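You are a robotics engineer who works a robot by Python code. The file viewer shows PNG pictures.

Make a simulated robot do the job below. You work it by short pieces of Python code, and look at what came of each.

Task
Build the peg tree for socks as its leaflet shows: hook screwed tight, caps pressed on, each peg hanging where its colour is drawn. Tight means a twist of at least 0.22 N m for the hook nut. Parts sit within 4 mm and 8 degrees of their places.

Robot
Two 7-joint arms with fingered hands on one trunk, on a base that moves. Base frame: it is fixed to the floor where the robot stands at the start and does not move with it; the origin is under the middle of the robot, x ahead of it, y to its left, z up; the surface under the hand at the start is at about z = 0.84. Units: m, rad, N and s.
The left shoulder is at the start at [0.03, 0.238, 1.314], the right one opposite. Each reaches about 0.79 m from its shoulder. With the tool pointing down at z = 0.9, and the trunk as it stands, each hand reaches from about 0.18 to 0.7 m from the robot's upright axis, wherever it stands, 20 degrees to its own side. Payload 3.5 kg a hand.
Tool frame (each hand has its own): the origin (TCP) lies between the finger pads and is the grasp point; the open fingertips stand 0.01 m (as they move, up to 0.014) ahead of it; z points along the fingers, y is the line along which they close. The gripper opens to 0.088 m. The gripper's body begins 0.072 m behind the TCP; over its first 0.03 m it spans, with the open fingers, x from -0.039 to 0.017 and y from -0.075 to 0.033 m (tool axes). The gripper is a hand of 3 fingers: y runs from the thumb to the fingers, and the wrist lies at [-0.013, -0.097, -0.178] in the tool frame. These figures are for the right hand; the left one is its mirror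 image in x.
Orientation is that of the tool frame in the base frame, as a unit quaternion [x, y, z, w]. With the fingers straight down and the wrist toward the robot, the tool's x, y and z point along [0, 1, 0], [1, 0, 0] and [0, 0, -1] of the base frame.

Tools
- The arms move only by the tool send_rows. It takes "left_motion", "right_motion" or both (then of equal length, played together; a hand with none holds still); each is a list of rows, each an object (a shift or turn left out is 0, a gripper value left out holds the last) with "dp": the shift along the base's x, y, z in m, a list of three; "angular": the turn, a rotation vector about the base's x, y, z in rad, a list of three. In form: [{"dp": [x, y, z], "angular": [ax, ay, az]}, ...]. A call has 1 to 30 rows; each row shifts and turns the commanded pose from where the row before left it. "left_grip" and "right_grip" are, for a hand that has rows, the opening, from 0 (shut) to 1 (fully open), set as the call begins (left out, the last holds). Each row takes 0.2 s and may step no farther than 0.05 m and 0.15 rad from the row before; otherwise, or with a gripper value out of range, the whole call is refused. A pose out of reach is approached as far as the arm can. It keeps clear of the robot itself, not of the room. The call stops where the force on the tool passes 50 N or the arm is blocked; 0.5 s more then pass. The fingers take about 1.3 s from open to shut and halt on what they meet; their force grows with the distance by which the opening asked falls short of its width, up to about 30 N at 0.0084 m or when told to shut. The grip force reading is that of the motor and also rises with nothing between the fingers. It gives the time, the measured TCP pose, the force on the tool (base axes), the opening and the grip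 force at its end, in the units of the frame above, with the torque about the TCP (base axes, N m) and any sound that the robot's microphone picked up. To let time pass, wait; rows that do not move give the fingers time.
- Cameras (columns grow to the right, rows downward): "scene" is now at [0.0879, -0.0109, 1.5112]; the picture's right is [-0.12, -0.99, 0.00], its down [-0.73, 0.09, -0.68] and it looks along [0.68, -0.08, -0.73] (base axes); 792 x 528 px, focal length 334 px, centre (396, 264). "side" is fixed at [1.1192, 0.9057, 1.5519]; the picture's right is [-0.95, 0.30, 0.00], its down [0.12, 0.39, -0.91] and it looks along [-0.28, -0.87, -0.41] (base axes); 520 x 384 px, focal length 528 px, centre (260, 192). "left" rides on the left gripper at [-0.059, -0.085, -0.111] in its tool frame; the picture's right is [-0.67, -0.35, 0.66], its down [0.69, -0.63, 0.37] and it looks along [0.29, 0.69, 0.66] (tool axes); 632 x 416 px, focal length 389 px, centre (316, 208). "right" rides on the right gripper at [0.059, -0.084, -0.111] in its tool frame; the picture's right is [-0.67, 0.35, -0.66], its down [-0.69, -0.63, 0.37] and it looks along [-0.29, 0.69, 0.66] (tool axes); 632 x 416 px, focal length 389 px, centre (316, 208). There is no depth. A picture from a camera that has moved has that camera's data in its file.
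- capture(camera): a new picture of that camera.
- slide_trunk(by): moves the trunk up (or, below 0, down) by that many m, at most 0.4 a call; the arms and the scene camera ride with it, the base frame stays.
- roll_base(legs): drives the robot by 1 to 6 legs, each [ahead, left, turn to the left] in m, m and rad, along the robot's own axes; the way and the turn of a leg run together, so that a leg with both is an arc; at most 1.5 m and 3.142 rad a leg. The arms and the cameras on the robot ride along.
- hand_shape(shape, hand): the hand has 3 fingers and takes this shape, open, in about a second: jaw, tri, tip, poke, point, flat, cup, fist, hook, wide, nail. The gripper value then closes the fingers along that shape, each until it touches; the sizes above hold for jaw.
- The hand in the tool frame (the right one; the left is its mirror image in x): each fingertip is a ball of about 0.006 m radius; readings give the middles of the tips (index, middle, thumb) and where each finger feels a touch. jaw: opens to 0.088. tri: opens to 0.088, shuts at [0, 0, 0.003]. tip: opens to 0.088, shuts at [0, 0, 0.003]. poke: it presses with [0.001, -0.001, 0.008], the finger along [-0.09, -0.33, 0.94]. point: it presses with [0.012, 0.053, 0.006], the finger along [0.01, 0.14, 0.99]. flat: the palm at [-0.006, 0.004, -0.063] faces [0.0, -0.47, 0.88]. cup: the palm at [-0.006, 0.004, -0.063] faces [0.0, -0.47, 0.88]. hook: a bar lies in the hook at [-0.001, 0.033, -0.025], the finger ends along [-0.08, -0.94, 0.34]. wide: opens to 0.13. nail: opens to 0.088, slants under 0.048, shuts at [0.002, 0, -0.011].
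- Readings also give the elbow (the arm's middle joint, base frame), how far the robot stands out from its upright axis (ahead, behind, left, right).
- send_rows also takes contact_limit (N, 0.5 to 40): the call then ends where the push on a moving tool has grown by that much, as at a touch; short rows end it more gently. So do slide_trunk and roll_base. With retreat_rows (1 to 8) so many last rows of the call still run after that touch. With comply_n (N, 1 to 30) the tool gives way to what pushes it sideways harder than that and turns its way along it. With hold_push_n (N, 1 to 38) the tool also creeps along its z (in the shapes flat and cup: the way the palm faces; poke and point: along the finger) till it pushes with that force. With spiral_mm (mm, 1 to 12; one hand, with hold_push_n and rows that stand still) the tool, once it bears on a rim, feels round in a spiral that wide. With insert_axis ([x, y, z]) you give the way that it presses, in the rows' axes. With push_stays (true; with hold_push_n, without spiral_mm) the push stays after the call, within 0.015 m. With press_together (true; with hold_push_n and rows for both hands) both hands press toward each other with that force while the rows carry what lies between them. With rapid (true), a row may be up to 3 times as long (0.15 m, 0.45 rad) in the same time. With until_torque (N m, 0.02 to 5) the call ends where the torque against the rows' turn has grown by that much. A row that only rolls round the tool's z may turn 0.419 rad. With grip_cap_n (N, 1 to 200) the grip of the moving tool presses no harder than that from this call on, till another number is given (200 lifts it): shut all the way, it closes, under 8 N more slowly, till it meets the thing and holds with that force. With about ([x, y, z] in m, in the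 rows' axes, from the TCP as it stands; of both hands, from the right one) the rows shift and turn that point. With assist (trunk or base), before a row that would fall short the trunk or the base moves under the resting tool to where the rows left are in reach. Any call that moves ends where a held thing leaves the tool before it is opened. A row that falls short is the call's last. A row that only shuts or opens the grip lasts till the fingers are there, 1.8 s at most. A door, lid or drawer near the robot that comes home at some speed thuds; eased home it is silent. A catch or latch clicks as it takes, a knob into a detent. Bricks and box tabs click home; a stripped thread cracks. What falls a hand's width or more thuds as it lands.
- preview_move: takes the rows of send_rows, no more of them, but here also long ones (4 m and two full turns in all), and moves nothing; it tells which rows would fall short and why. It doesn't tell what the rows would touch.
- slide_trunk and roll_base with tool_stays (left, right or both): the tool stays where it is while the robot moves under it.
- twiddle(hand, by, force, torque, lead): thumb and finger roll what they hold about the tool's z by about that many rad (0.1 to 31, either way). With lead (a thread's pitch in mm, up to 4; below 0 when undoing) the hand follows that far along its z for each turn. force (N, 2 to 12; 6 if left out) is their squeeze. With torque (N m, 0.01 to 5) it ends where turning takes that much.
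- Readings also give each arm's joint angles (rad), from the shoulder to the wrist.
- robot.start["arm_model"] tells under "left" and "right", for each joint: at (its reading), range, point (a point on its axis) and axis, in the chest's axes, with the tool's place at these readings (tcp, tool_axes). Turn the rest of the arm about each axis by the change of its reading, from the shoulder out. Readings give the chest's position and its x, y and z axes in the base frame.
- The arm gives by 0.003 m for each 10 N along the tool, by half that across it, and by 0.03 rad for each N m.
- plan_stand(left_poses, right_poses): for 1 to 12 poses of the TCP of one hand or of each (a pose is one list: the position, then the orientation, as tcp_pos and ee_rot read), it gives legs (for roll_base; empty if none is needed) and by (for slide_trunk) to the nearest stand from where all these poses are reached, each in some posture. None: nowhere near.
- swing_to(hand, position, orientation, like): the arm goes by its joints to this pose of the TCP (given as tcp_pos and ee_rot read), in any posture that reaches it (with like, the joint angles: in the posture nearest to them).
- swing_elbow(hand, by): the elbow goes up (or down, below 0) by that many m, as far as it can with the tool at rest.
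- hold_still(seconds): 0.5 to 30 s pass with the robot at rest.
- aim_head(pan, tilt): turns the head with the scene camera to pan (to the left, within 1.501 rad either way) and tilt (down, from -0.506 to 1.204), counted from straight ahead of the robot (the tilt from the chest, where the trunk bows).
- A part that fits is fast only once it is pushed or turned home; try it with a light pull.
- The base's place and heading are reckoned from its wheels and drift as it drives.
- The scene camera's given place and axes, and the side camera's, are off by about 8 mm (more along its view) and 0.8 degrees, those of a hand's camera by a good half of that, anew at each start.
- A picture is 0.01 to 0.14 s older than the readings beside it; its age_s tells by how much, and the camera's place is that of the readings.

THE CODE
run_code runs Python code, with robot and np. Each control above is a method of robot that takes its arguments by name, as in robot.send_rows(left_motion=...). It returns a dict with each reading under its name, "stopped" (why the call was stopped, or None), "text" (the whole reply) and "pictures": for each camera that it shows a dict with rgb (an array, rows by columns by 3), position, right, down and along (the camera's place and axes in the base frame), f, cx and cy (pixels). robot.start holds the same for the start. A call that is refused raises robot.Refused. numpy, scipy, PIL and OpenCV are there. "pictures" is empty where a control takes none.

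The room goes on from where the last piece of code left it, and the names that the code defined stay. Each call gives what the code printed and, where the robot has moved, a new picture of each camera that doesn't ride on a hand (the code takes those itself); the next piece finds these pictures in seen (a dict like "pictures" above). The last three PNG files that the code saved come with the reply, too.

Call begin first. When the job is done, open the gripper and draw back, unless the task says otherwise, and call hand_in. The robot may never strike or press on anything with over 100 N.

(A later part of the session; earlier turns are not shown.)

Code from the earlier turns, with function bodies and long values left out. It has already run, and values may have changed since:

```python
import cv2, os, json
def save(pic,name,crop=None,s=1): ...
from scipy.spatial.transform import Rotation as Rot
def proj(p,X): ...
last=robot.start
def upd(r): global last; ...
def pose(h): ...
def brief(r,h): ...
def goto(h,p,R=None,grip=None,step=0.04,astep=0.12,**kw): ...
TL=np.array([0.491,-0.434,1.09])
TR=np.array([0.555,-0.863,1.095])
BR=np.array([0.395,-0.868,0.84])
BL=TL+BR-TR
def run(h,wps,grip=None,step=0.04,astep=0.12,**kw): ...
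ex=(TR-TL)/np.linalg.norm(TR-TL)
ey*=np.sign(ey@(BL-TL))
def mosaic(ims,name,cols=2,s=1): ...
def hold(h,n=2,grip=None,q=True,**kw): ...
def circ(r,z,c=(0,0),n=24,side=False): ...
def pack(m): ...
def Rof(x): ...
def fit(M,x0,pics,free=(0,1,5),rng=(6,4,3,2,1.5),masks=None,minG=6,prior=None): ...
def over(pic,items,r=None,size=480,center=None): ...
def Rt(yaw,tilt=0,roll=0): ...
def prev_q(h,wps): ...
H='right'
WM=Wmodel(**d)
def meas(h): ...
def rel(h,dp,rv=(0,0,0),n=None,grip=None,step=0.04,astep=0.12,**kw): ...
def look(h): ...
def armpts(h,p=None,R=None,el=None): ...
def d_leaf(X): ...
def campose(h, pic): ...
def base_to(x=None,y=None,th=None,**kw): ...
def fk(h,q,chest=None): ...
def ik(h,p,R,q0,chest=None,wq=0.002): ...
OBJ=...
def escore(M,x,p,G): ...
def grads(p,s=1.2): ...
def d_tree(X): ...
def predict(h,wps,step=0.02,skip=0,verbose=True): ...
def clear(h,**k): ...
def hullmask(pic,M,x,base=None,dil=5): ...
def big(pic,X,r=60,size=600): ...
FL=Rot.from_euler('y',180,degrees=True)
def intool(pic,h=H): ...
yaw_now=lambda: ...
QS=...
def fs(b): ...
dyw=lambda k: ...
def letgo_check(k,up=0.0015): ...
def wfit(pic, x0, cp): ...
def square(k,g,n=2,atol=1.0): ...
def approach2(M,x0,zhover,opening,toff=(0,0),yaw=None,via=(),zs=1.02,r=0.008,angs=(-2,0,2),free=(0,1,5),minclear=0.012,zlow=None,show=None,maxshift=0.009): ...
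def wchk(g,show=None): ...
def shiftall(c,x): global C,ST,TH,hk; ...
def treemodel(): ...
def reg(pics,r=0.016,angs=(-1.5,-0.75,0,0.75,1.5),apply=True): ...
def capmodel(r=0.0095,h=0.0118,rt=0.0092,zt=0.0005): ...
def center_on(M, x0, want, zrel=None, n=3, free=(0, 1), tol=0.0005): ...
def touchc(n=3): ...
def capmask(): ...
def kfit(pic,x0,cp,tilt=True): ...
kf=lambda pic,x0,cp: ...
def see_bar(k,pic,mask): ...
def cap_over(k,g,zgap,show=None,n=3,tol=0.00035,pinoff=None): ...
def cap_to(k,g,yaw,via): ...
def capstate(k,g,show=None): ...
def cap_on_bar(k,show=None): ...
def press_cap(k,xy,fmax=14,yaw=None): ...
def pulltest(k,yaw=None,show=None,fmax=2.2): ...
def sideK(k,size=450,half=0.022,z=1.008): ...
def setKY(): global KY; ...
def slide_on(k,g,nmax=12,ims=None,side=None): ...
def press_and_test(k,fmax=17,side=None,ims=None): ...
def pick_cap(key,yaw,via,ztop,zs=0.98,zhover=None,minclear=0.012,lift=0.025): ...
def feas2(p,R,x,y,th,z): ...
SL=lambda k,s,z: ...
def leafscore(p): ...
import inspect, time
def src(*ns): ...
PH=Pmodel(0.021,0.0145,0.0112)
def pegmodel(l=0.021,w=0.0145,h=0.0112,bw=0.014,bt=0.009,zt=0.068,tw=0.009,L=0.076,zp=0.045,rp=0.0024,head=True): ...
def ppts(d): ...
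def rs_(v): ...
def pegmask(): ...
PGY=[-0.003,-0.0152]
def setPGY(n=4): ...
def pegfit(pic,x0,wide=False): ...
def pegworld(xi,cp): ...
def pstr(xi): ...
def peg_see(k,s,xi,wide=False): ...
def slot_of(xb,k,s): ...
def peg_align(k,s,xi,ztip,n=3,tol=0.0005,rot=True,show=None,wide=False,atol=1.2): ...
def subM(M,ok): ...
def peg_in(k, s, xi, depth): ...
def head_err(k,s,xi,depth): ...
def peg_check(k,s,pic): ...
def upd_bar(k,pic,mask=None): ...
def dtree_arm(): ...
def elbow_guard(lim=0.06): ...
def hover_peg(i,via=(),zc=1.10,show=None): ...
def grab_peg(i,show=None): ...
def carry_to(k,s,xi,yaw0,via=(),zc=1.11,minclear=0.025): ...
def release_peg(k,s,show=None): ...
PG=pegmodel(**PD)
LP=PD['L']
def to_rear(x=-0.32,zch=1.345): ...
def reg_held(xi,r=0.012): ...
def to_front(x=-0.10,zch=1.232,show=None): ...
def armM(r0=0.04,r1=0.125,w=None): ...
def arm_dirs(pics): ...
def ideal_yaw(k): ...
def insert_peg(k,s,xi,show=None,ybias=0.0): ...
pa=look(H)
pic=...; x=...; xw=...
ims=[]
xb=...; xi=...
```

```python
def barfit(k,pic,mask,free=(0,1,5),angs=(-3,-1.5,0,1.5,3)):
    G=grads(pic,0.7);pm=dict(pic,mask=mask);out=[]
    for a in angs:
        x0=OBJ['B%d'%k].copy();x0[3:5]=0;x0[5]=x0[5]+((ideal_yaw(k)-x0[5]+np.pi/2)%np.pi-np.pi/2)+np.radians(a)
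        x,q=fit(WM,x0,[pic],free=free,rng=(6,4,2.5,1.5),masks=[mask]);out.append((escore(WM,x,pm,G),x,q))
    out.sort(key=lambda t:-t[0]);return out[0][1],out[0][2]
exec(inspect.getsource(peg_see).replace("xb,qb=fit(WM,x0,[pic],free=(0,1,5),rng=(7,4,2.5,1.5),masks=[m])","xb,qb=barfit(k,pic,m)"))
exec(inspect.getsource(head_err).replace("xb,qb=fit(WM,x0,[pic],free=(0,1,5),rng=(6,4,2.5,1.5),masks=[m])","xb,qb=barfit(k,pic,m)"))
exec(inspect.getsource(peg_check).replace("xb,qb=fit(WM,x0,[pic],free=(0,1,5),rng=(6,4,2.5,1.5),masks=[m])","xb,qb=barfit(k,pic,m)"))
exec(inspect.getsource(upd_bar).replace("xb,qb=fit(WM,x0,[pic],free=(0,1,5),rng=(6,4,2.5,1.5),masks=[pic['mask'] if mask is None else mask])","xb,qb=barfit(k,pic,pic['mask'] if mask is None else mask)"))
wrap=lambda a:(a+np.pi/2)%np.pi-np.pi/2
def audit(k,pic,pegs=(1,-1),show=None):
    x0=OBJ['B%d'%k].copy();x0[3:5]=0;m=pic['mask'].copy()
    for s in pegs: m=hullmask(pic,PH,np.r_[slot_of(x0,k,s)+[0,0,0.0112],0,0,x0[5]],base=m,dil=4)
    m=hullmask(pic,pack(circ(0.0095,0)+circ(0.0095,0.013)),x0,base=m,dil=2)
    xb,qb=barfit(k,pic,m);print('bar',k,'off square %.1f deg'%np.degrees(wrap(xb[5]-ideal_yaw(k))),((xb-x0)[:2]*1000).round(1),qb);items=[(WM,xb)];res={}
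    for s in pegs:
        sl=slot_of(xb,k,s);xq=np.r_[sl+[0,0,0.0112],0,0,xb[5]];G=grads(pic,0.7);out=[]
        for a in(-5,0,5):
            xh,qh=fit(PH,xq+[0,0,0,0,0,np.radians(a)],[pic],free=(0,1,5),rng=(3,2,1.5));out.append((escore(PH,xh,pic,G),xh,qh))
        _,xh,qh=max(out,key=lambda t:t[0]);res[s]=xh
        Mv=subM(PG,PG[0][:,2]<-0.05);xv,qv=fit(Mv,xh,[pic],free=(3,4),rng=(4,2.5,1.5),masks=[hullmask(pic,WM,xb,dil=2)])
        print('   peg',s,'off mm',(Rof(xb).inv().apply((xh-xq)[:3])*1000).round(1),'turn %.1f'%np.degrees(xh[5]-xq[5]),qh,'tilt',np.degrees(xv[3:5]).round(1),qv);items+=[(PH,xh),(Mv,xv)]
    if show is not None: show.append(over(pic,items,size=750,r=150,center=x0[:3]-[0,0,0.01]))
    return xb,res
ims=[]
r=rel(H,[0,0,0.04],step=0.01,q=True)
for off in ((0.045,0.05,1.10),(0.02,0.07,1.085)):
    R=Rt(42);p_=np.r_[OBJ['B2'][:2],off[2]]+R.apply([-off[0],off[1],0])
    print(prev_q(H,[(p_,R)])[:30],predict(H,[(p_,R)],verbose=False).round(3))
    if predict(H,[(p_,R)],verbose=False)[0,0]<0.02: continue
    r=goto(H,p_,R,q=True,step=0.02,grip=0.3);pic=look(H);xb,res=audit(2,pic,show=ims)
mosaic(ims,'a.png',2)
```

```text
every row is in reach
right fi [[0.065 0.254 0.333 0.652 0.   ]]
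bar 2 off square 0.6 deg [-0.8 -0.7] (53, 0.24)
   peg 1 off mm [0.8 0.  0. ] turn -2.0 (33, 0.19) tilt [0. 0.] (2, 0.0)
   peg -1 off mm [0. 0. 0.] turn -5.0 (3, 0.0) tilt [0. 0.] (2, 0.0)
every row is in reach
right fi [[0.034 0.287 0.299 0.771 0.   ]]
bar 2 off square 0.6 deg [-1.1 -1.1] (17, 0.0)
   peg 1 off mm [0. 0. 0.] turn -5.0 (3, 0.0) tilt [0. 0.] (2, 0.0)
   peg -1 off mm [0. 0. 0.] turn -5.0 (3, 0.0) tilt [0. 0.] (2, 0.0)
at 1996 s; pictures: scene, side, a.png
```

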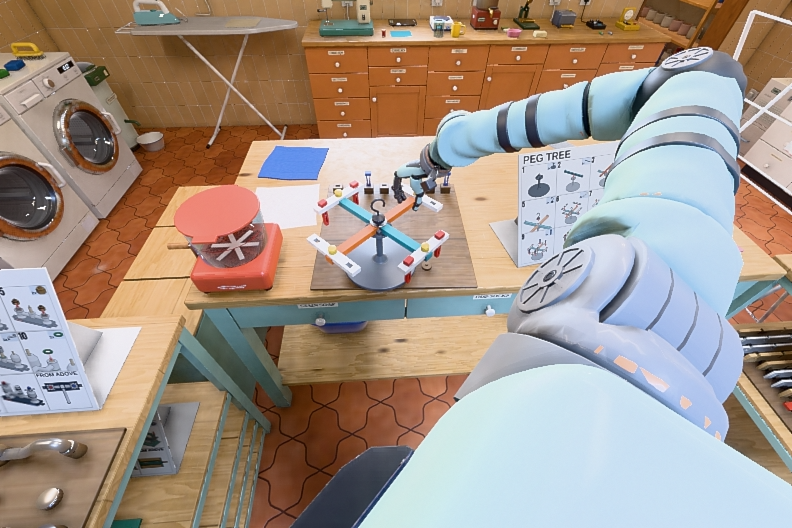

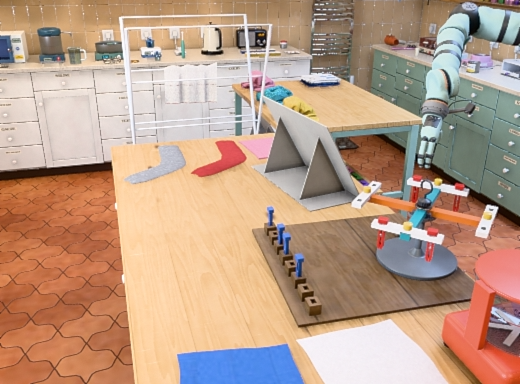

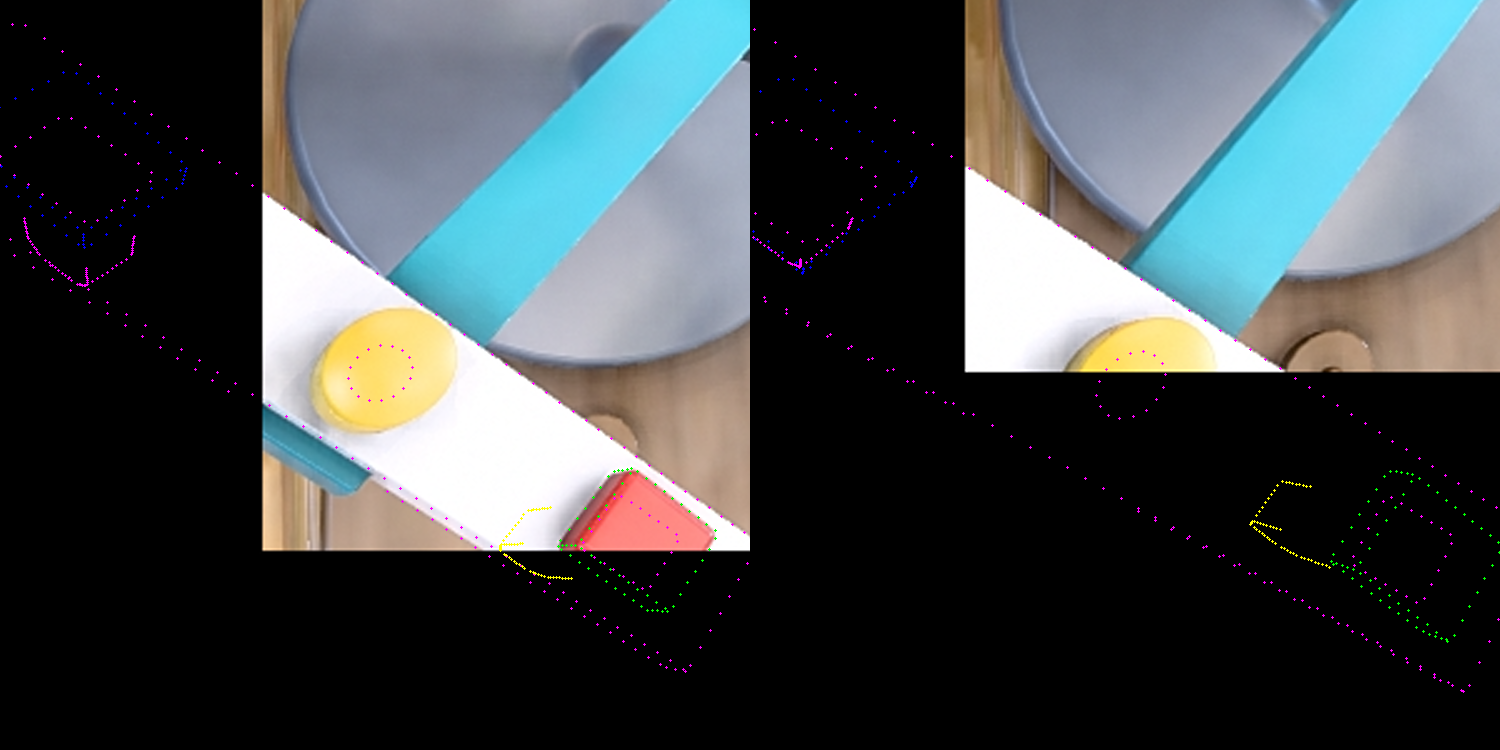

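```python
def view_bar(k,yaw,offs=((0.05,-0.02,1.10),(0.06,-0.04,1.075)),pegs=(1,-1),show=None):
    out=[]
    for off in offs:
        R=Rt(yaw);p_=np.r_[OBJ['B%d'%k][:2],off[2]]+R.apply([-off[0],off[1],0])
        t=prev_q(H,[(p_,R)]);pr=predict(H,[(p_,R)],verbose=False)
        if pr[0,:3].min()<0.025 or 'fall short' in t: print('skip',pr.round(3),t[:100]);continue
        r=goto(H,p_,R,q=True,step=0.025,grip=0.3);pic=look(H);out.append(audit(k,pic,pegs,show=show))
    return out
ims=[]
r=rel(H,[0,0,0.02],step=0.01,q=True)
o=view_bar(2,42,show=ims)
mosaic(ims,'a.png',2)
```

```text
bar 2 off square 0.4 deg [ 1.5 -0.5] (129, 0.21)
   peg 1 off mm [0.3 0.1 0. ] turn -2.6 (67, 0.21) tilt [ 0.6 -0.3] (52, 0.22)
   peg -1 off mm [-0.1 -0.5  0. ] turn 5.5 (69, 0.31) tilt [0.5 0.2] (50, 0.33)
bar 2 off square 0.5 deg [ 0.5 -1.7] (133, 0.24)
   peg 1 off mm [ 0.6 -0.1  0. ] turn -2.7 (67, 0.28) tilt [ 0.6 -0.1] (56, 0.22)
   peg -1 off mm [-0.1 -0.6  0. ] turn 5.2 (68, 0.22) tilt [0.6 0.2] (56, 0.47)
at 1999 s; pictures: scene, side, a.png
```

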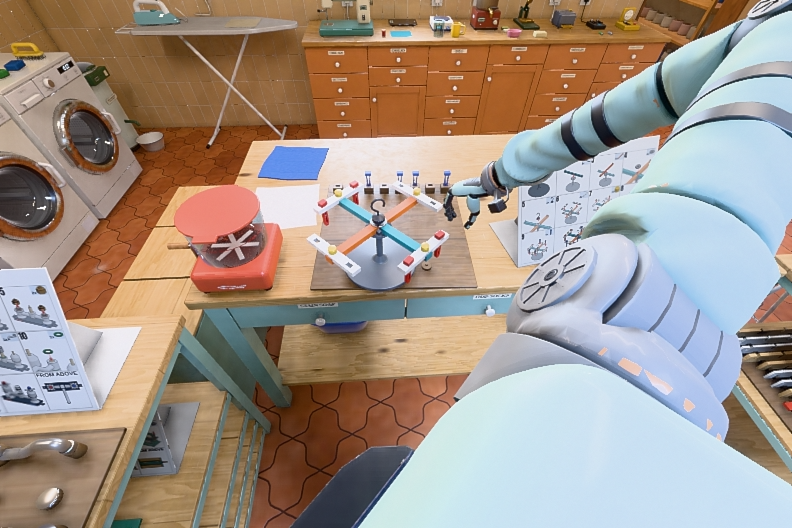

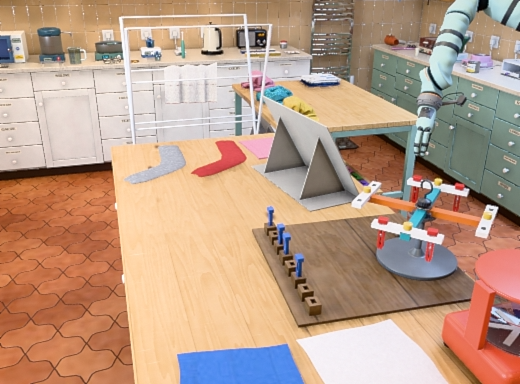

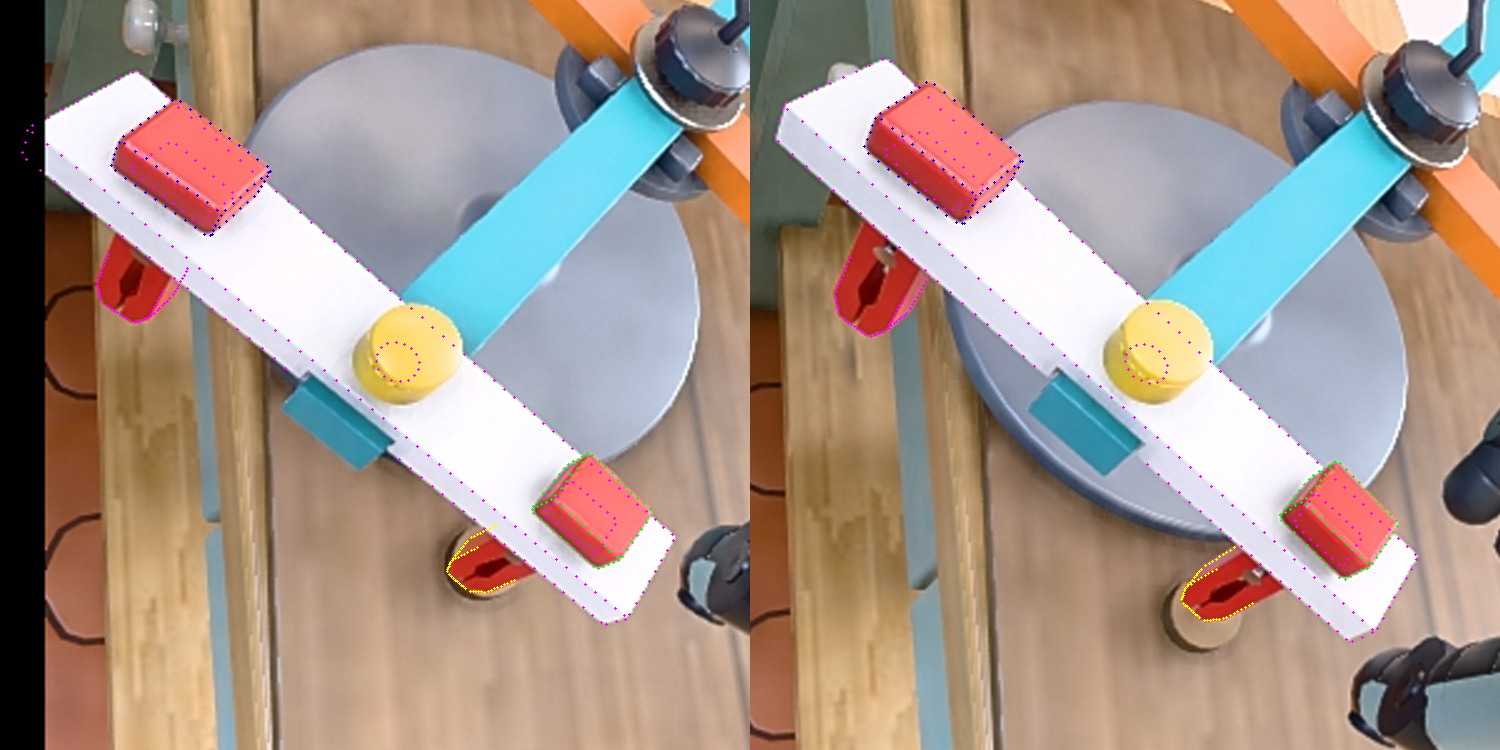

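```python
OBJ['B2'][5]=np.mean([a[0][5] for a in o]);OBJ['B2'][:2]=np.mean([a[0][:2] for a in o],0)
def head_held(k,s,xi):
    pic=look(H);cp=campose(H,pic);t=intool(pic);t['mask']=pegmask();G=grads(t,0.7);out=[]
    for a in(-6,-3,0,3,6):
        x0=xi.copy();x0[1]=PGY[0];x0[5]+=np.radians(a);x,q=fit(PH,x0,[t],free=(0,2,5),rng=(4,2.5,1.5));out.append((escore(PH,x,t,G),x,q))
    _,x,q=max(out,key=lambda t:t[0]);xw=pegworld(x,cp)
    xb,qb=barfit(k,pic,hullmask(pic,PH,xw,base=np.minimum(pegmask(),pic['mask']),dil=4))
    print('  head',(x[:3]*1000).round(1),np.degrees(x[5]).round(1),q,'turn to ideal %.1f'%np.degrees(wrap(xw[5]-ideal_yaw(k))),'bar off square %.1f'%np.degrees(wrap(xb[5]-ideal_yaw(k))),qb)
    return pic,x,xw,xb,q
def tune_peg(k,s,xh,yaw0,show=None):
    yw=yaw0+np.degrees(wrap(xh[5]-np.pi/2-np.radians(yaw0)));R=Rt(yw);want=np.array([-0.002,-0.001]);xy=xh[:2]-R.apply([*want,0])[:2]
    p0_=pose(H)[0];r=run(H,[([p0_[0],p0_[1],max(p0_[2],1.075)],None or pose(H)[1]),([*xy,1.075],R),([*xy,1.032],R)],grip=0.33,q=True,step=0.02)
    if r['stopped']: brief(r,H);raise RuntimeError('stop')
    x=center_on(PH,xh,want,n=3,tol=0.0007)
    z0=meas(H)[0][2];r=rel(H,[0,0,-(z0-1.0152)],step=0.002,q=True,contact_limit=1.5)
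    if r['stopped']: brief(r,H);rel(H,[0,0,0.0015],q=True)
    x=center_on(PH,x,want,n=2,tol=0.0008)
    for j in range(4):
        r=hold(H,1,0.0,grip_cap_n=4)
        if r['right_gripper_force']>2.5: break
    brief(r,H);setPGY()
    xi=np.r_[0.002,PGY[0],0,0,0,0]
    for j in range(3):
        pic,xi,xw,xb,q=head_held(k,s,xi);da=wrap(xw[5]-ideal_yaw(k))
        if abs(da)<np.radians(1.3) or j==2 or q[1]>0.45 or abs(da)>np.radians(12): break
        cp=pose(H);rv=np.array([0,0,-0.9*da]);rel(H,xw[:3]+Rot.from_rotvec(rv).apply(cp[0]-xw[:3])-cp[0],rv,q=True,astep=0.03)
    if show is not None: show.append(over(pic,[(PH,xw),(WM,xb)],size=750,r=70,center=xw[:3]))
    r=hold(H,3,0.30);r=rel(H,[0,0,0.06],step=0.006,q=True,contact_limit=2)
ims=[]
try:
    tune_peg(2,-1,o[1][1][-1],42,show=ims)
    o=view_bar(2,42,offs=((0.06,-0.04,1.08),),show=ims)
finally:
    if ims: mosaic(ims,'a.png',2)
```

```text
in tool [-1.6  0.5 16.6] (48, 0.2)
   in tool [-1.7 -1.3 17. ] (43, 0.17)
   in tool [-1.9 -1.  -0.7] (46, 0.26)
right pos [ 0.2343 -0.1172  1.0129] rpy [ 0.  -0.1 47.7] F [0.1, -0.2, 1.1] T [0.01, -0.04, -0.01] w 0.0095 gf 4.2 stop None
head y in tool [ 0.0006 -0.0118] 4
  head [1.9 0.6 0.2] -0.3 (38, 0.22) turn to ideal 5.2 bar off square -0.2 (55, 0.21)
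  head [ 2.3  0.6 -0. ] -0.2 (40, 0.21) turn to ideal 0.9 bar off square -0.0 (50, 0.15)
bar 2 off square -0.1 deg [-1.9 -0.5] (140, 0.24)
   peg 1 off mm [ 0.5 -0.2  0. ] turn -2.2 (68, 0.25) tilt [ 0.7 -0.1] (55, 0.26)
   peg -1 off mm [ 0.5 -1.1  0. ] turn 1.5 (69, 0.23) tilt [0.6 0.3] (55, 0.29)
at 2017 s; pictures: scene, side, a.png
```

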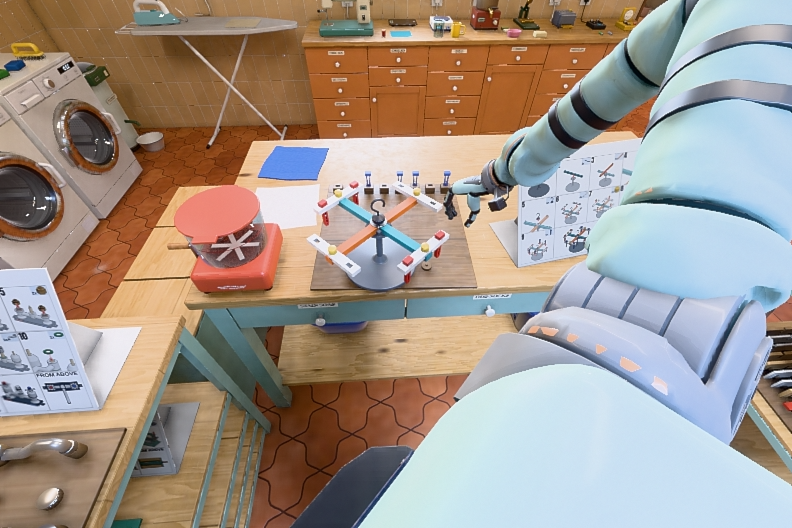

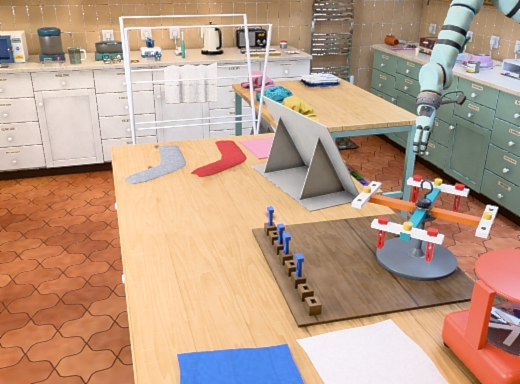

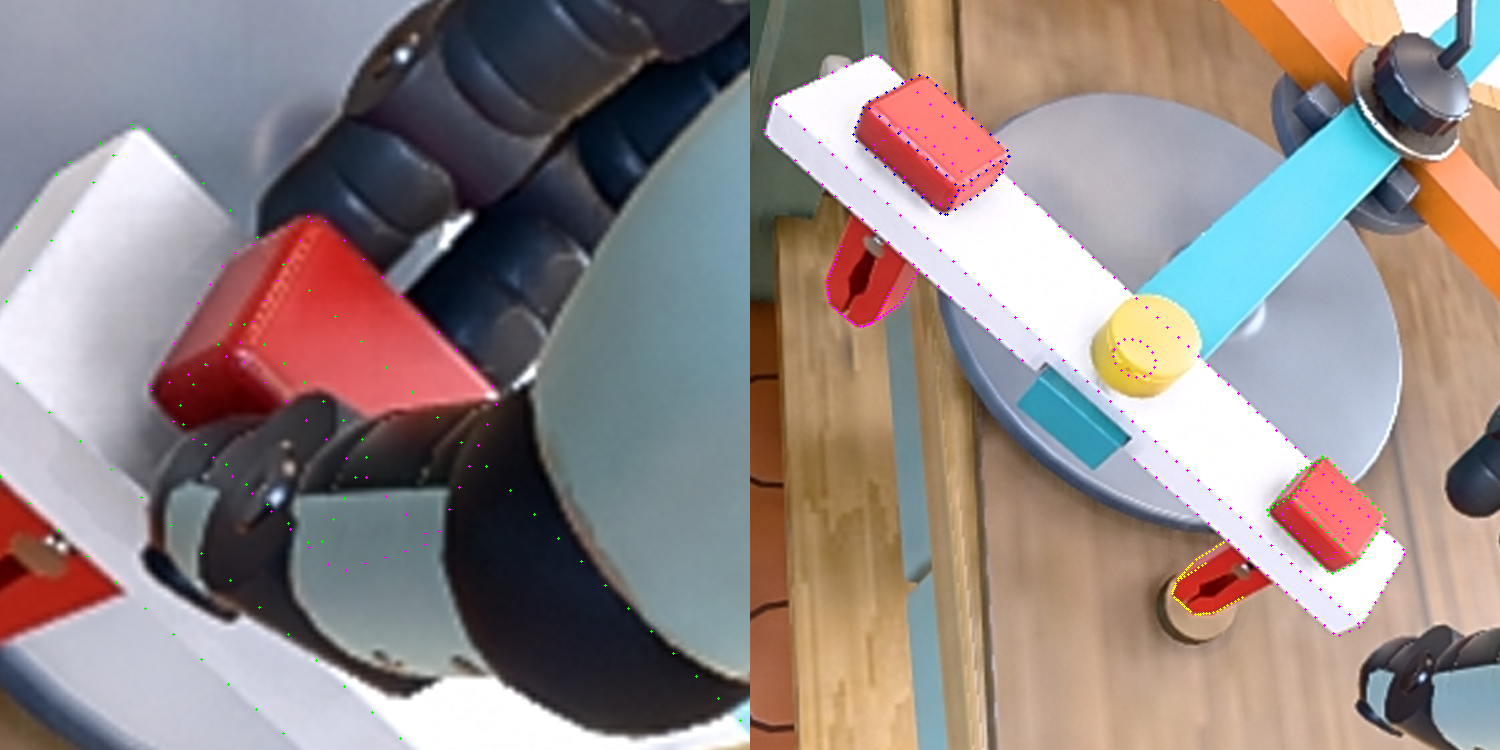

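```python
OBJ['B2'][5]=o[0][0][5]
ims=[]
wps=[([pose(H)[0][0],pose(H)[0][1],1.14],Rt(42)),([0.44,-0.10,1.14],Rt(42))]
print(predict(H,wps,verbose=False).round(3),prev_q(H,wps)[:30])
r=run(H,wps,q=True,step=0.03)
o0=view_bar(0,42,offs=((0.06,-0.02,1.12),(0.06,-0.025,1.10)),show=ims)
mosaic(ims,'a.png',2)
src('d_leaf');print(TL,TR,BR,BL)
```

```text
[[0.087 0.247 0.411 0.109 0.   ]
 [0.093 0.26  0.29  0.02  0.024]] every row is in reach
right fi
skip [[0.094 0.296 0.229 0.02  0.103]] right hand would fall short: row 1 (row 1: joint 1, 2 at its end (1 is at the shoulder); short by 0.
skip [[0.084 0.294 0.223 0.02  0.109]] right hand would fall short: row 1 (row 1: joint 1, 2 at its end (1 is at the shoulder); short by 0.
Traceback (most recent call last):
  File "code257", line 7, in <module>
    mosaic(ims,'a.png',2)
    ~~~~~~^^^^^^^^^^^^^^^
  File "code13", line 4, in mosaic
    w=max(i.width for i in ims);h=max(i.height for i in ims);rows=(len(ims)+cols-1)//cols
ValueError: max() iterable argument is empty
at 2019 s; pictures: scene, side
```

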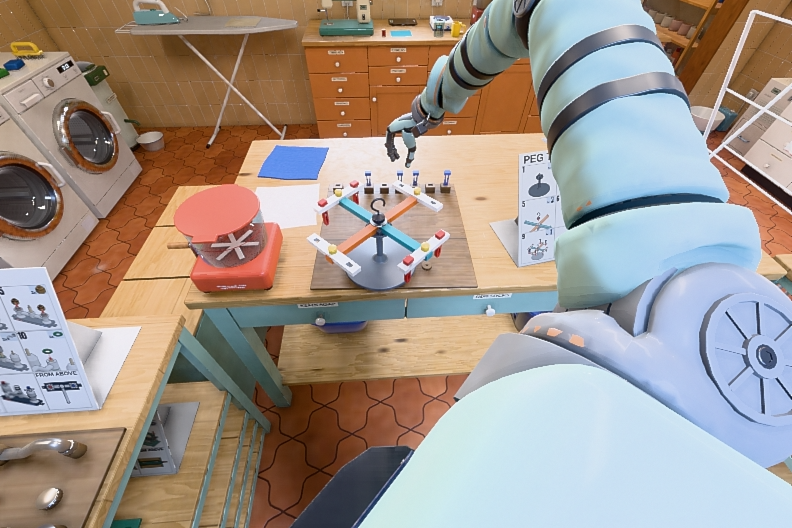

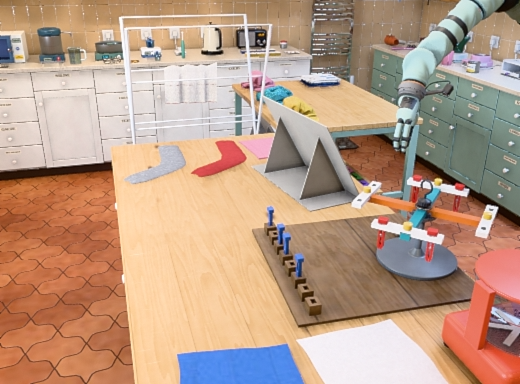

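```python
print(last['right_joint angles'],last['right_elbow'],pose(H)[0],yaw_now())
print([j['range'] for j in robot.start['arm_model']['right']['joints']] if 'joints' in robot.start['arm_model']['right'] else robot.start['arm_model']['right'])
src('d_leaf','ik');print(TL,TR,BR,BL);print(QS)
```

```text
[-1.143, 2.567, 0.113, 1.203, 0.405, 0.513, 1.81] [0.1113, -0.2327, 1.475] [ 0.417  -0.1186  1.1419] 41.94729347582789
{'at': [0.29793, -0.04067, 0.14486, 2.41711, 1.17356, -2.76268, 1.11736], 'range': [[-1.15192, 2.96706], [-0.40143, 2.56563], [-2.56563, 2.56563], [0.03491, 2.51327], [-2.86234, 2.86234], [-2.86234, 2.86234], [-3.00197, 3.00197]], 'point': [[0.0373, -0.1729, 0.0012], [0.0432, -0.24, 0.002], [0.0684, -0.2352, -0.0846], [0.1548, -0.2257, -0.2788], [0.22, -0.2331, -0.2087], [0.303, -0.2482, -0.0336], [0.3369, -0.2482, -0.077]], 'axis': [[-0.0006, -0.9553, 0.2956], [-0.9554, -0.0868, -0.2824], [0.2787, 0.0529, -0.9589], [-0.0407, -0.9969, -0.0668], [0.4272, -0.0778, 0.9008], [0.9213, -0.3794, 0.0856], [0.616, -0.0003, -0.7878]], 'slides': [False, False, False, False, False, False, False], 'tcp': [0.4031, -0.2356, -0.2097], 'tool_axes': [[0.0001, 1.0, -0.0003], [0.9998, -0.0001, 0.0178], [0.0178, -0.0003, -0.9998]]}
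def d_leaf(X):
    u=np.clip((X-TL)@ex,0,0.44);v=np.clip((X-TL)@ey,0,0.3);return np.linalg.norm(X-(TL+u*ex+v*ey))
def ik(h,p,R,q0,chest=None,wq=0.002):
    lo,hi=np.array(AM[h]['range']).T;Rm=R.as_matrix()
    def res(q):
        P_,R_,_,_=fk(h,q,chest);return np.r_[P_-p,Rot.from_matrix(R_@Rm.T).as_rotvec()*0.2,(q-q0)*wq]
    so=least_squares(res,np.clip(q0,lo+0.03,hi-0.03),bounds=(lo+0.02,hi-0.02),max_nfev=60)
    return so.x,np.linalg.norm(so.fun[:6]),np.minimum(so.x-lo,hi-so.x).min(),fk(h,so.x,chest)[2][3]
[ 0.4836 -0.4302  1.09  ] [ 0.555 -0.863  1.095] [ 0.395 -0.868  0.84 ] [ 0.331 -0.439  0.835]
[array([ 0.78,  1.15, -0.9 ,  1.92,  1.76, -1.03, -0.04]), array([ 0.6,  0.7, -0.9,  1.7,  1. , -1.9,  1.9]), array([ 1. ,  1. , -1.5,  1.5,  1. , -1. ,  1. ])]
at 2019 s; pictures: none, as the robot has not moved
```

```python
wps=[([0.33,-0.20,1.17],Rt(30)),([0.28,-0.24,1.20],Rt(10))]
predict(H,wps);print(prev_q(H,wps)[:200])
r=run(H,wps,q=True,step=0.03);print(last['right_joint angles'],last['right_elbow'],pose(H)[0],r['stopped'])
r=upd(robot.swing_elbow(hand=H,by=-0.10));print(last['right_joint angles'],last['right_elbow'],pose(H)[0],r['stopped'],clear(H))
```

```text
to [ 0.33 -0.2   1.17] tree 0.100 (0) leaf 0.271 app 0.320 margin 0.04 err 0.0000 elbow [ 0.05 -0.31  1.55]
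  to [ 0.28 -0.24  1.2 ] tree 0.169 (0) leaf 0.268 app 0.420 margin 0.02 err 0.0010 elbow [-0.01 -0.33  1.58]
right hand would fall short: row 2 (row 2: joint 2 at its end (1 is at the shoulder); short by 0.018 m and 0.087 rad; another posture of the arm reaches the last pose; with assist the robot looks for 
[-0.182, 2.555, -0.709, 2.021, 0.524, 0.01, 2.096] [0.0132, -0.3041, 1.5796] [ 0.2953 -0.228   1.1893] None
[-0.185, 2.557, -0.709, 2.019, 0.524, 0.014, 2.096] [0.0149, -0.3052, 1.5814] [ 0.2957 -0.2286  1.1895] None tree 0.177 leaf 0.267 app 0.444 elbow [0.0149, -0.3052, 1.5814]
at 2022 s; pictures: scene, side
```

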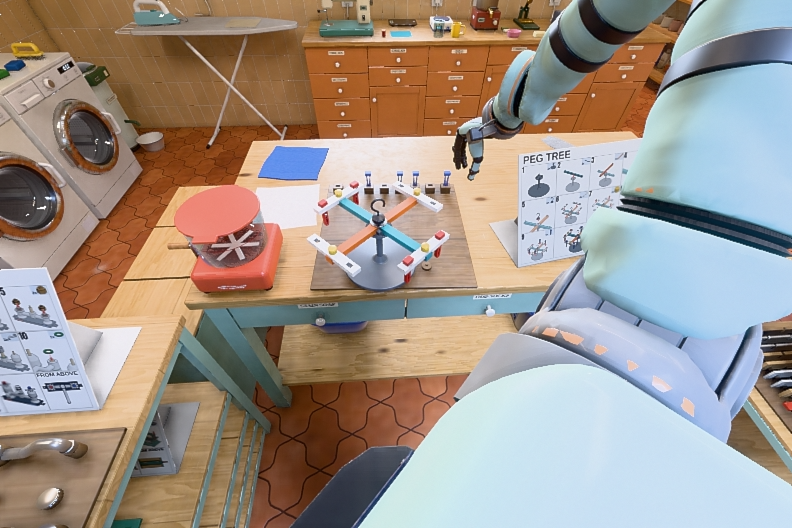

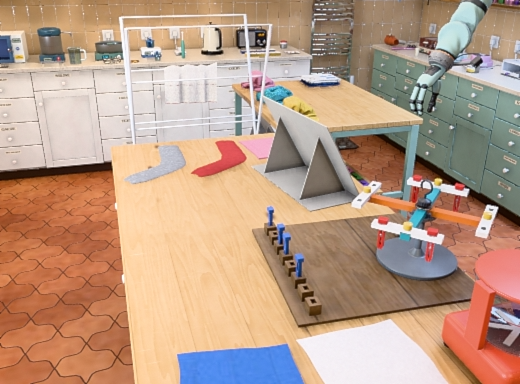

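```python
q0=np.array(last['right_joint angles']);p_,R_=pose(H)
pt=np.array([0.27,-0.25,1.21]);Rt_=Rt(10)
for qs in ([1.49,1.73,-1.70,1.98,1.42,-0.68,0.86],[1.0,1.8,-1.3,2.1,1.2,-0.8,1.0]):
    q1,e,mg,el=ik(H,pt,Rt_,np.array(qs));print(q1.round(2),round(e,4),round(mg,2),el.round(2))
    for t in np.linspace(0,1,9):
        q=q0+(q1-q0)*t;P_,Rm,pts,_=fk(H,q);a=armpts(H,P_,Rot.from_matrix(Rm),pts[3])
        print('   %.2f'%t,P_.round(3),Rm[:,2].round(2),'el',pts[3].round(2),'tree %.3f leaf %.3f'%(min(d_tree(c)-r for c,r in a),min(d_leaf(c)-r for c,r in a)))
```

```text
[ 1.38  2.34 -1.66  2.15  1.55 -0.93  1.12] 0.0 0.23 [-0.04 -0.45  1.46]
   0.00 [ 0.293 -0.229  1.191] [-0.  0. -1.] el [ 0.01 -0.3   1.58] tree 0.178 leaf 0.268
   0.12 [ 0.311 -0.247  1.22 ] [ 0.12  0.01 -0.99] el [-0.01 -0.33  1.58] tree 0.214 leaf 0.264
   0.25 [ 0.32  -0.266  1.24 ] [ 0.21 -0.   -0.98] el [-0.02 -0.36  1.57] tree 0.238 leaf 0.261
   0.38 [ 0.323 -0.283  1.25 ] [ 0.25 -0.01 -0.97] el [-0.04 -0.38  1.56] tree 0.249 leaf 0.258
   0.50 [ 0.319 -0.293  1.25 ] [ 0.25 -0.02 -0.97] el [-0.05 -0.4   1.55] tree 0.253 leaf 0.254
   0.62 [ 0.312 -0.296  1.243] [ 0.22 -0.02 -0.98] el [-0.05 -0.42  1.53] tree 0.249 leaf 0.250
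   0.75 [ 0.301 -0.289  1.232] [ 0.16 -0.01 -0.99] el [-0.05 -0.44  1.51] tree 0.236 leaf 0.249
   0.88 [ 0.287 -0.273  1.22 ] [ 0.08 -0.   -1.  ] el [-0.05 -0.45  1.48] tree 0.217 leaf 0.257
   1.00 [ 0.27 -0.25  1.21] [-0.  0. -1.] el [-0.04 -0.45  1.46] tree 0.200 leaf 0.274
[ 1.01  2.35 -1.4   2.15  1.56 -0.75  1.12] 0.0 0.22 [-0.04 -0.44  1.5 ]
   0.00 [ 0.293 -0.229  1.191] [-0.  0. -1.] el [ 0.01 -0.3   1.58] tree 0.178 leaf 0.268
   0.12 [ 0.306 -0.241  1.211] [ 0.09  0.01 -1.  ] el [-0.   -0.33  1.58] tree 0.203 leaf 0.265
   0.25 [ 0.314 -0.253  1.226] [ 0.16  0.01 -0.99] el [-0.01 -0.35  1.58] tree 0.222 leaf 0.262
   0.38 [ 0.316 -0.264  1.234] [ 0.19 -0.   -0.98] el [-0.02 -0.37  1.57] tree 0.233 leaf 0.260
   0.50 [ 0.314 -0.272  1.237] [ 0.2  -0.01 -0.98] el [-0.03 -0.38  1.56] tree 0.237 leaf 0.257
   0.62 [ 0.308 -0.275  1.234] [ 0.18 -0.01 -0.98] el [-0.04 -0.4   1.55] tree 0.234 leaf 0.256
   0.75 [ 0.298 -0.273  1.227] [ 0.13 -0.01 -0.99] el [-0.04 -0.41  1.53] tree 0.225 leaf 0.256
   0.88 [ 0.285 -0.264  1.218] [ 0.07 -0.01 -1.  ] el [-0.04 -0.43  1.52] tree 0.213 leaf 0.262
   1.00 [ 0.27 -0.25  1.21] [ 0. -0. -1.] el [-0.04 -0.44  1.5 ] tree 0.200 leaf 0.274
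at 2022 s; pictures: none, as the robot has not moved
```

```python
q1,e,mg,el=ik(H,pt,Rt_,np.array([1.7,1.9,-1.85,2.1,1.5,-1.1,1.1]));print(q1.round(2),el.round(2),mg)
r=upd(robot.swing_to(hand=H,position=pt.tolist(),orientation=Rt_.as_quat().tolist(),like=q1.tolist()));print(last['right_joint angles'],last['right_elbow'],pose(H)[0],r['stopped'])
wps=[([0.27,-0.40,1.16],Rt(-15)),([0.27,-0.52,1.10],Rt(-25))]
pr=predict(H,wps);t=prev_q(H,wps);print(t[:200])
if pr[:,:3].min()>0.06 and 'fall short' not in t:
    r=run(H,wps,q=True,step=0.03);pL_=look(H);print(last['right_joint angles'],last['right_elbow'],clear(H))
    s_=np.linspace(0,0.44,1400);v_=np.linspace(0,0.30,950);P_=TL+s_[None,:,None]*ex+v_[:,None,None]*ey
    uv=proj(pL_,P_.reshape(-1,3)).reshape(950,1400,2)-0.5
    save(cv2.remap(pL_['rgb'],uv[...,0].astype(np.float32),uv[...,1].astype(np.float32),cv2.INTER_CUBIC),'a.png');save(pL_,'b.png')
```

```text
[ 1.66  2.36 -1.85  2.15  1.55 -1.06  1.12] [-0.04 -0.46  1.43] 0.20538715164539
[1.545, 2.354, -1.766, 2.155, 1.557, -1.009, 1.108] [-0.0384, -0.4604, 1.4434] [ 0.2704 -0.2507  1.2103] None
  to [ 0.27 -0.4   1.16] tree 0.197 (0) leaf 0.182 app 0.498 margin 0.07 err 0.0000 elbow [-0.08 -0.47  1.44]
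  to [ 0.27 -0.52  1.1 ] tree 0.242 (0) leaf 0.161 app 0.590 margin 0.07 err 0.0000 elbow [-0.07 -0.48  1.42]
every row is in reach
right fingertips at the last pose, as now bent (base frame): [[0.289, -0.523, 1.097], [0.283, -0.536, 1.097], [0.252, -0.511, 1.097]]
[1.199, 2.332, -2.169, 1.649, 1.335, -0.36, 1.236] [-0.041, -0.4542, 1.4638] tree 0.276 leaf 0.162 app 0.652 elbow [-0.041, -0.4542, 1.4638]
at 2028 s; pictures: scene, side, a.png, b.png
```

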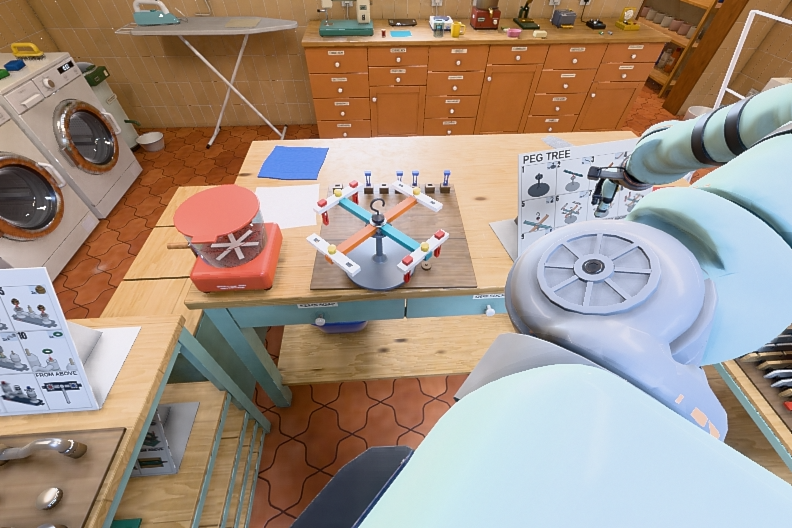

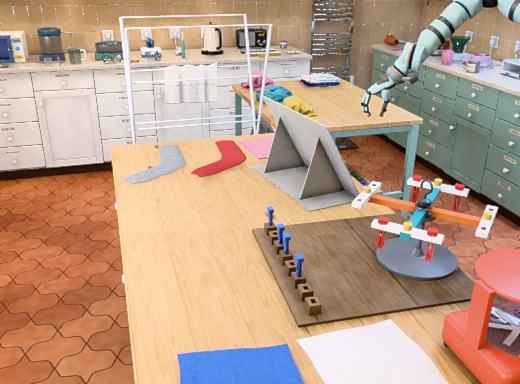

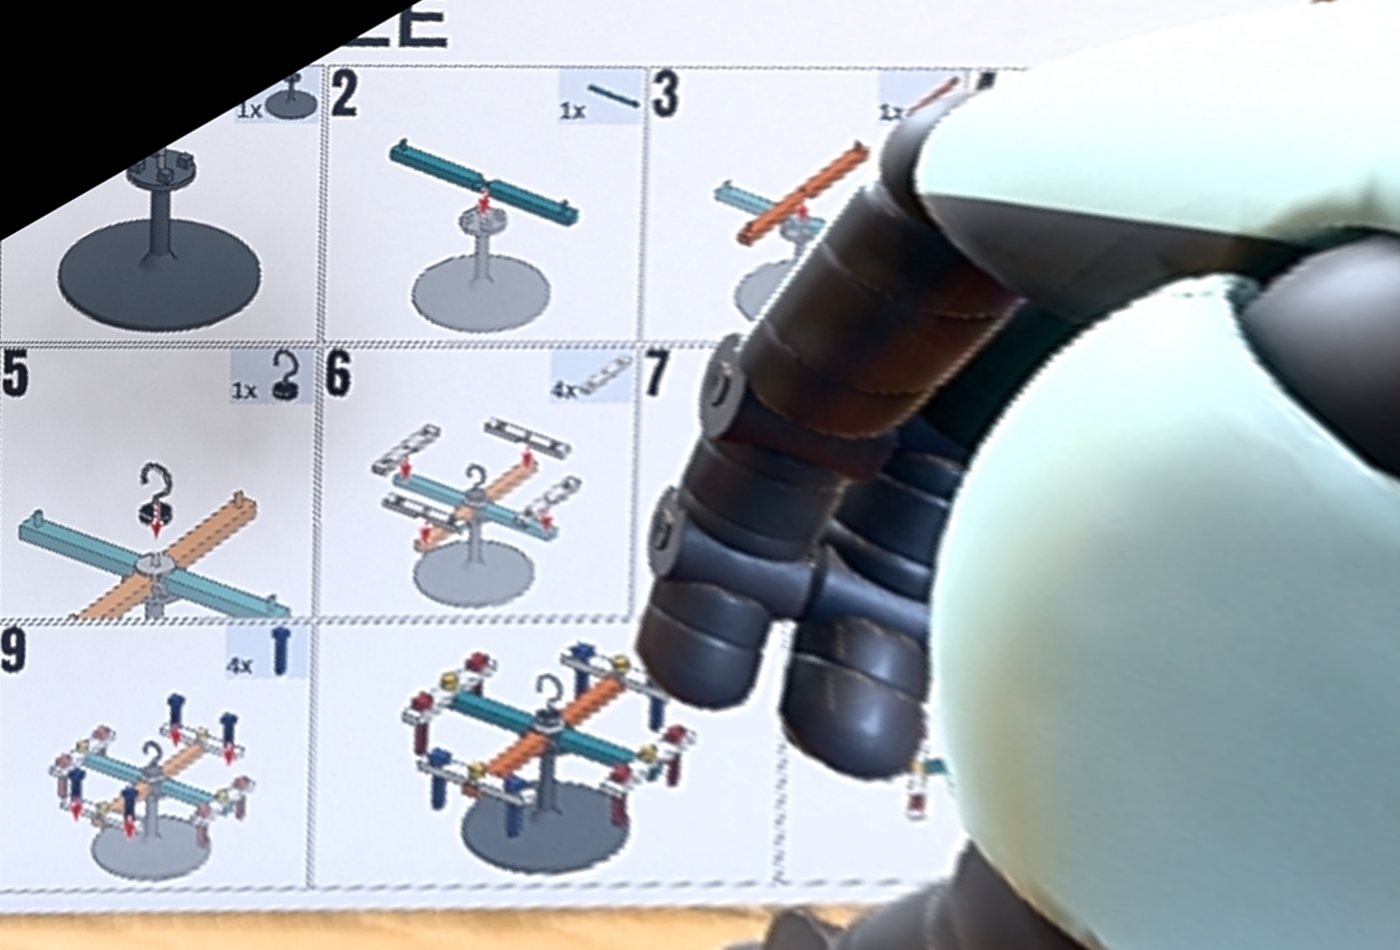

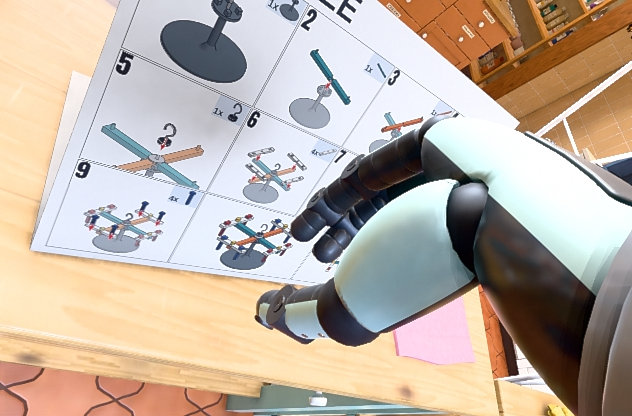

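```python
def qs(): return str(last['right_joint angles'])+' el '+str(np.round(last['right_elbow'],2))
def unwind(q1min=1.0,like=(1.5,1.9,-1.75,2.0,1.5,-0.9,1.0)):
    q0=np.array(last['right_joint angles'])
    if q0[0]>q1min: return
    p_,R_=pose(H);q1,e,mg,el=ik(H,p_,R_,np.array(like));m=9
    for t in np.linspace(0,1,9):
        P_,Rm,pts,_=fk(H,q0+(q1-q0)*t);a=armpts(H,P_,Rot.from_matrix(Rm),pts[3]);m=min(m,min(min(d_tree(c),d_leaf(c))-r for c,r in a))
    print('unwind',q0,q1.round(2),'clear %.3f'%m)
    if m>0.08 and e<0.002: upd(robot.swing_to(hand=H,position=p_.tolist(),orientation=R_.as_quat().tolist(),like=q1.tolist()));print(qs())
def to_front(x=-0.10,zch=1.232,via=None,yaw_mid=None):
    p0_,R0=pose(H);bx=last['robot x, y, heading'][0];T=[0.60+bx-x,-0.14,1.222]
    wps=(list(via) if via else [([p0_[0],p0_[1],1.14],R0),([0.5*(p0_[0]+T[0]),0.5*(p0_[1]-0.14),1.19],R0 if yaw_mid is None else Rt(yaw_mid))])+[(T,Rt(20))]
    t=prev_q(H,wps);res_=predict(H,wps,verbose=False,skip=3);print('predicted',res_.min(0).round(3))
    if 'fall short' in t or res_[:,:3].min()<0.035: print(t);predict(H,wps);raise RuntimeError('reach')
    r=run(H,wps,q=True,step=0.035,astep=0.11);print(qs())
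    if r['stopped']: brief(r,H);raise RuntimeError('stop')
    unwind()
    r=base_to(x,-0.03,0.738 if abs(last['robot x, y, heading'][2]-0.738)>0.03 else None)
    if r['stopped']: raise RuntimeError('base')
    r=upd(robot.slide_trunk(by=float(zch-last['chest position'][2])));print('trunk',r['chest position'],r['stopped'],r['right_tcp_pos'],qs())
    if r['stopped']: raise RuntimeError('trunk')
to_front(via=[([0.28,-0.38,1.16],Rt(-10))])
ims=[]
o0=view_bar(0,42,offs=((0.06,-0.02,1.12),(0.06,-0.025,1.10)),show=ims);print(qs())
if ims: mosaic(ims,'a.png',2)
```

```text
predicted [0.215 0.162 0.371 0.158 0.   ]
[1.314, 1.854, -1.466, 1.688, 1.719, -0.974, 0.927] el [ 0.08 -0.38  1.44]
base [-0.1002, -0.037, 0.747] None [0.0255, 0.421, 1.2811] [0.5998, -0.146, 1.2176]
trunk [-0.1114, -0.0428, 1.2306] None [0.5974, -0.1447, 1.106] [0.88, 1.934, -0.977, 1.738, 1.759, -0.969, 0.922] el [ 0.3  -0.38  1.33]
bar 0 off square 0.7 deg [-3.6  2.2] (119, 0.21)
   peg 1 off mm [-0.4  0.1  0. ] turn 4.1 (64, 0.18) tilt [0.5 0.2] (37, 0.22)
   peg -1 off mm [-0.3 -0.3  0. ] turn 0.2 (68, 0.25) tilt [ 0.6 -0.2] (50, 0.22)
bar 0 off square 0.8 deg [-3.1  2.7] (124, 0.25)
   peg 1 off mm [-0.2 -0.   0. ] turn 4.0 (68, 0.14) tilt [0.6 0.3] (53, 0.27)
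   peg -1 off mm [-0.4 -0.4  0. ] turn 0.5 (67, 0.25) tilt [ 0.6 -0.2] (52, 0.21)
[0.927, 1.805, -0.876, 2.004, 1.693, -1.038, 0.93] el [ 0.32 -0.36  1.31]
at 2040 s; pictures: scene, side, a.png
```

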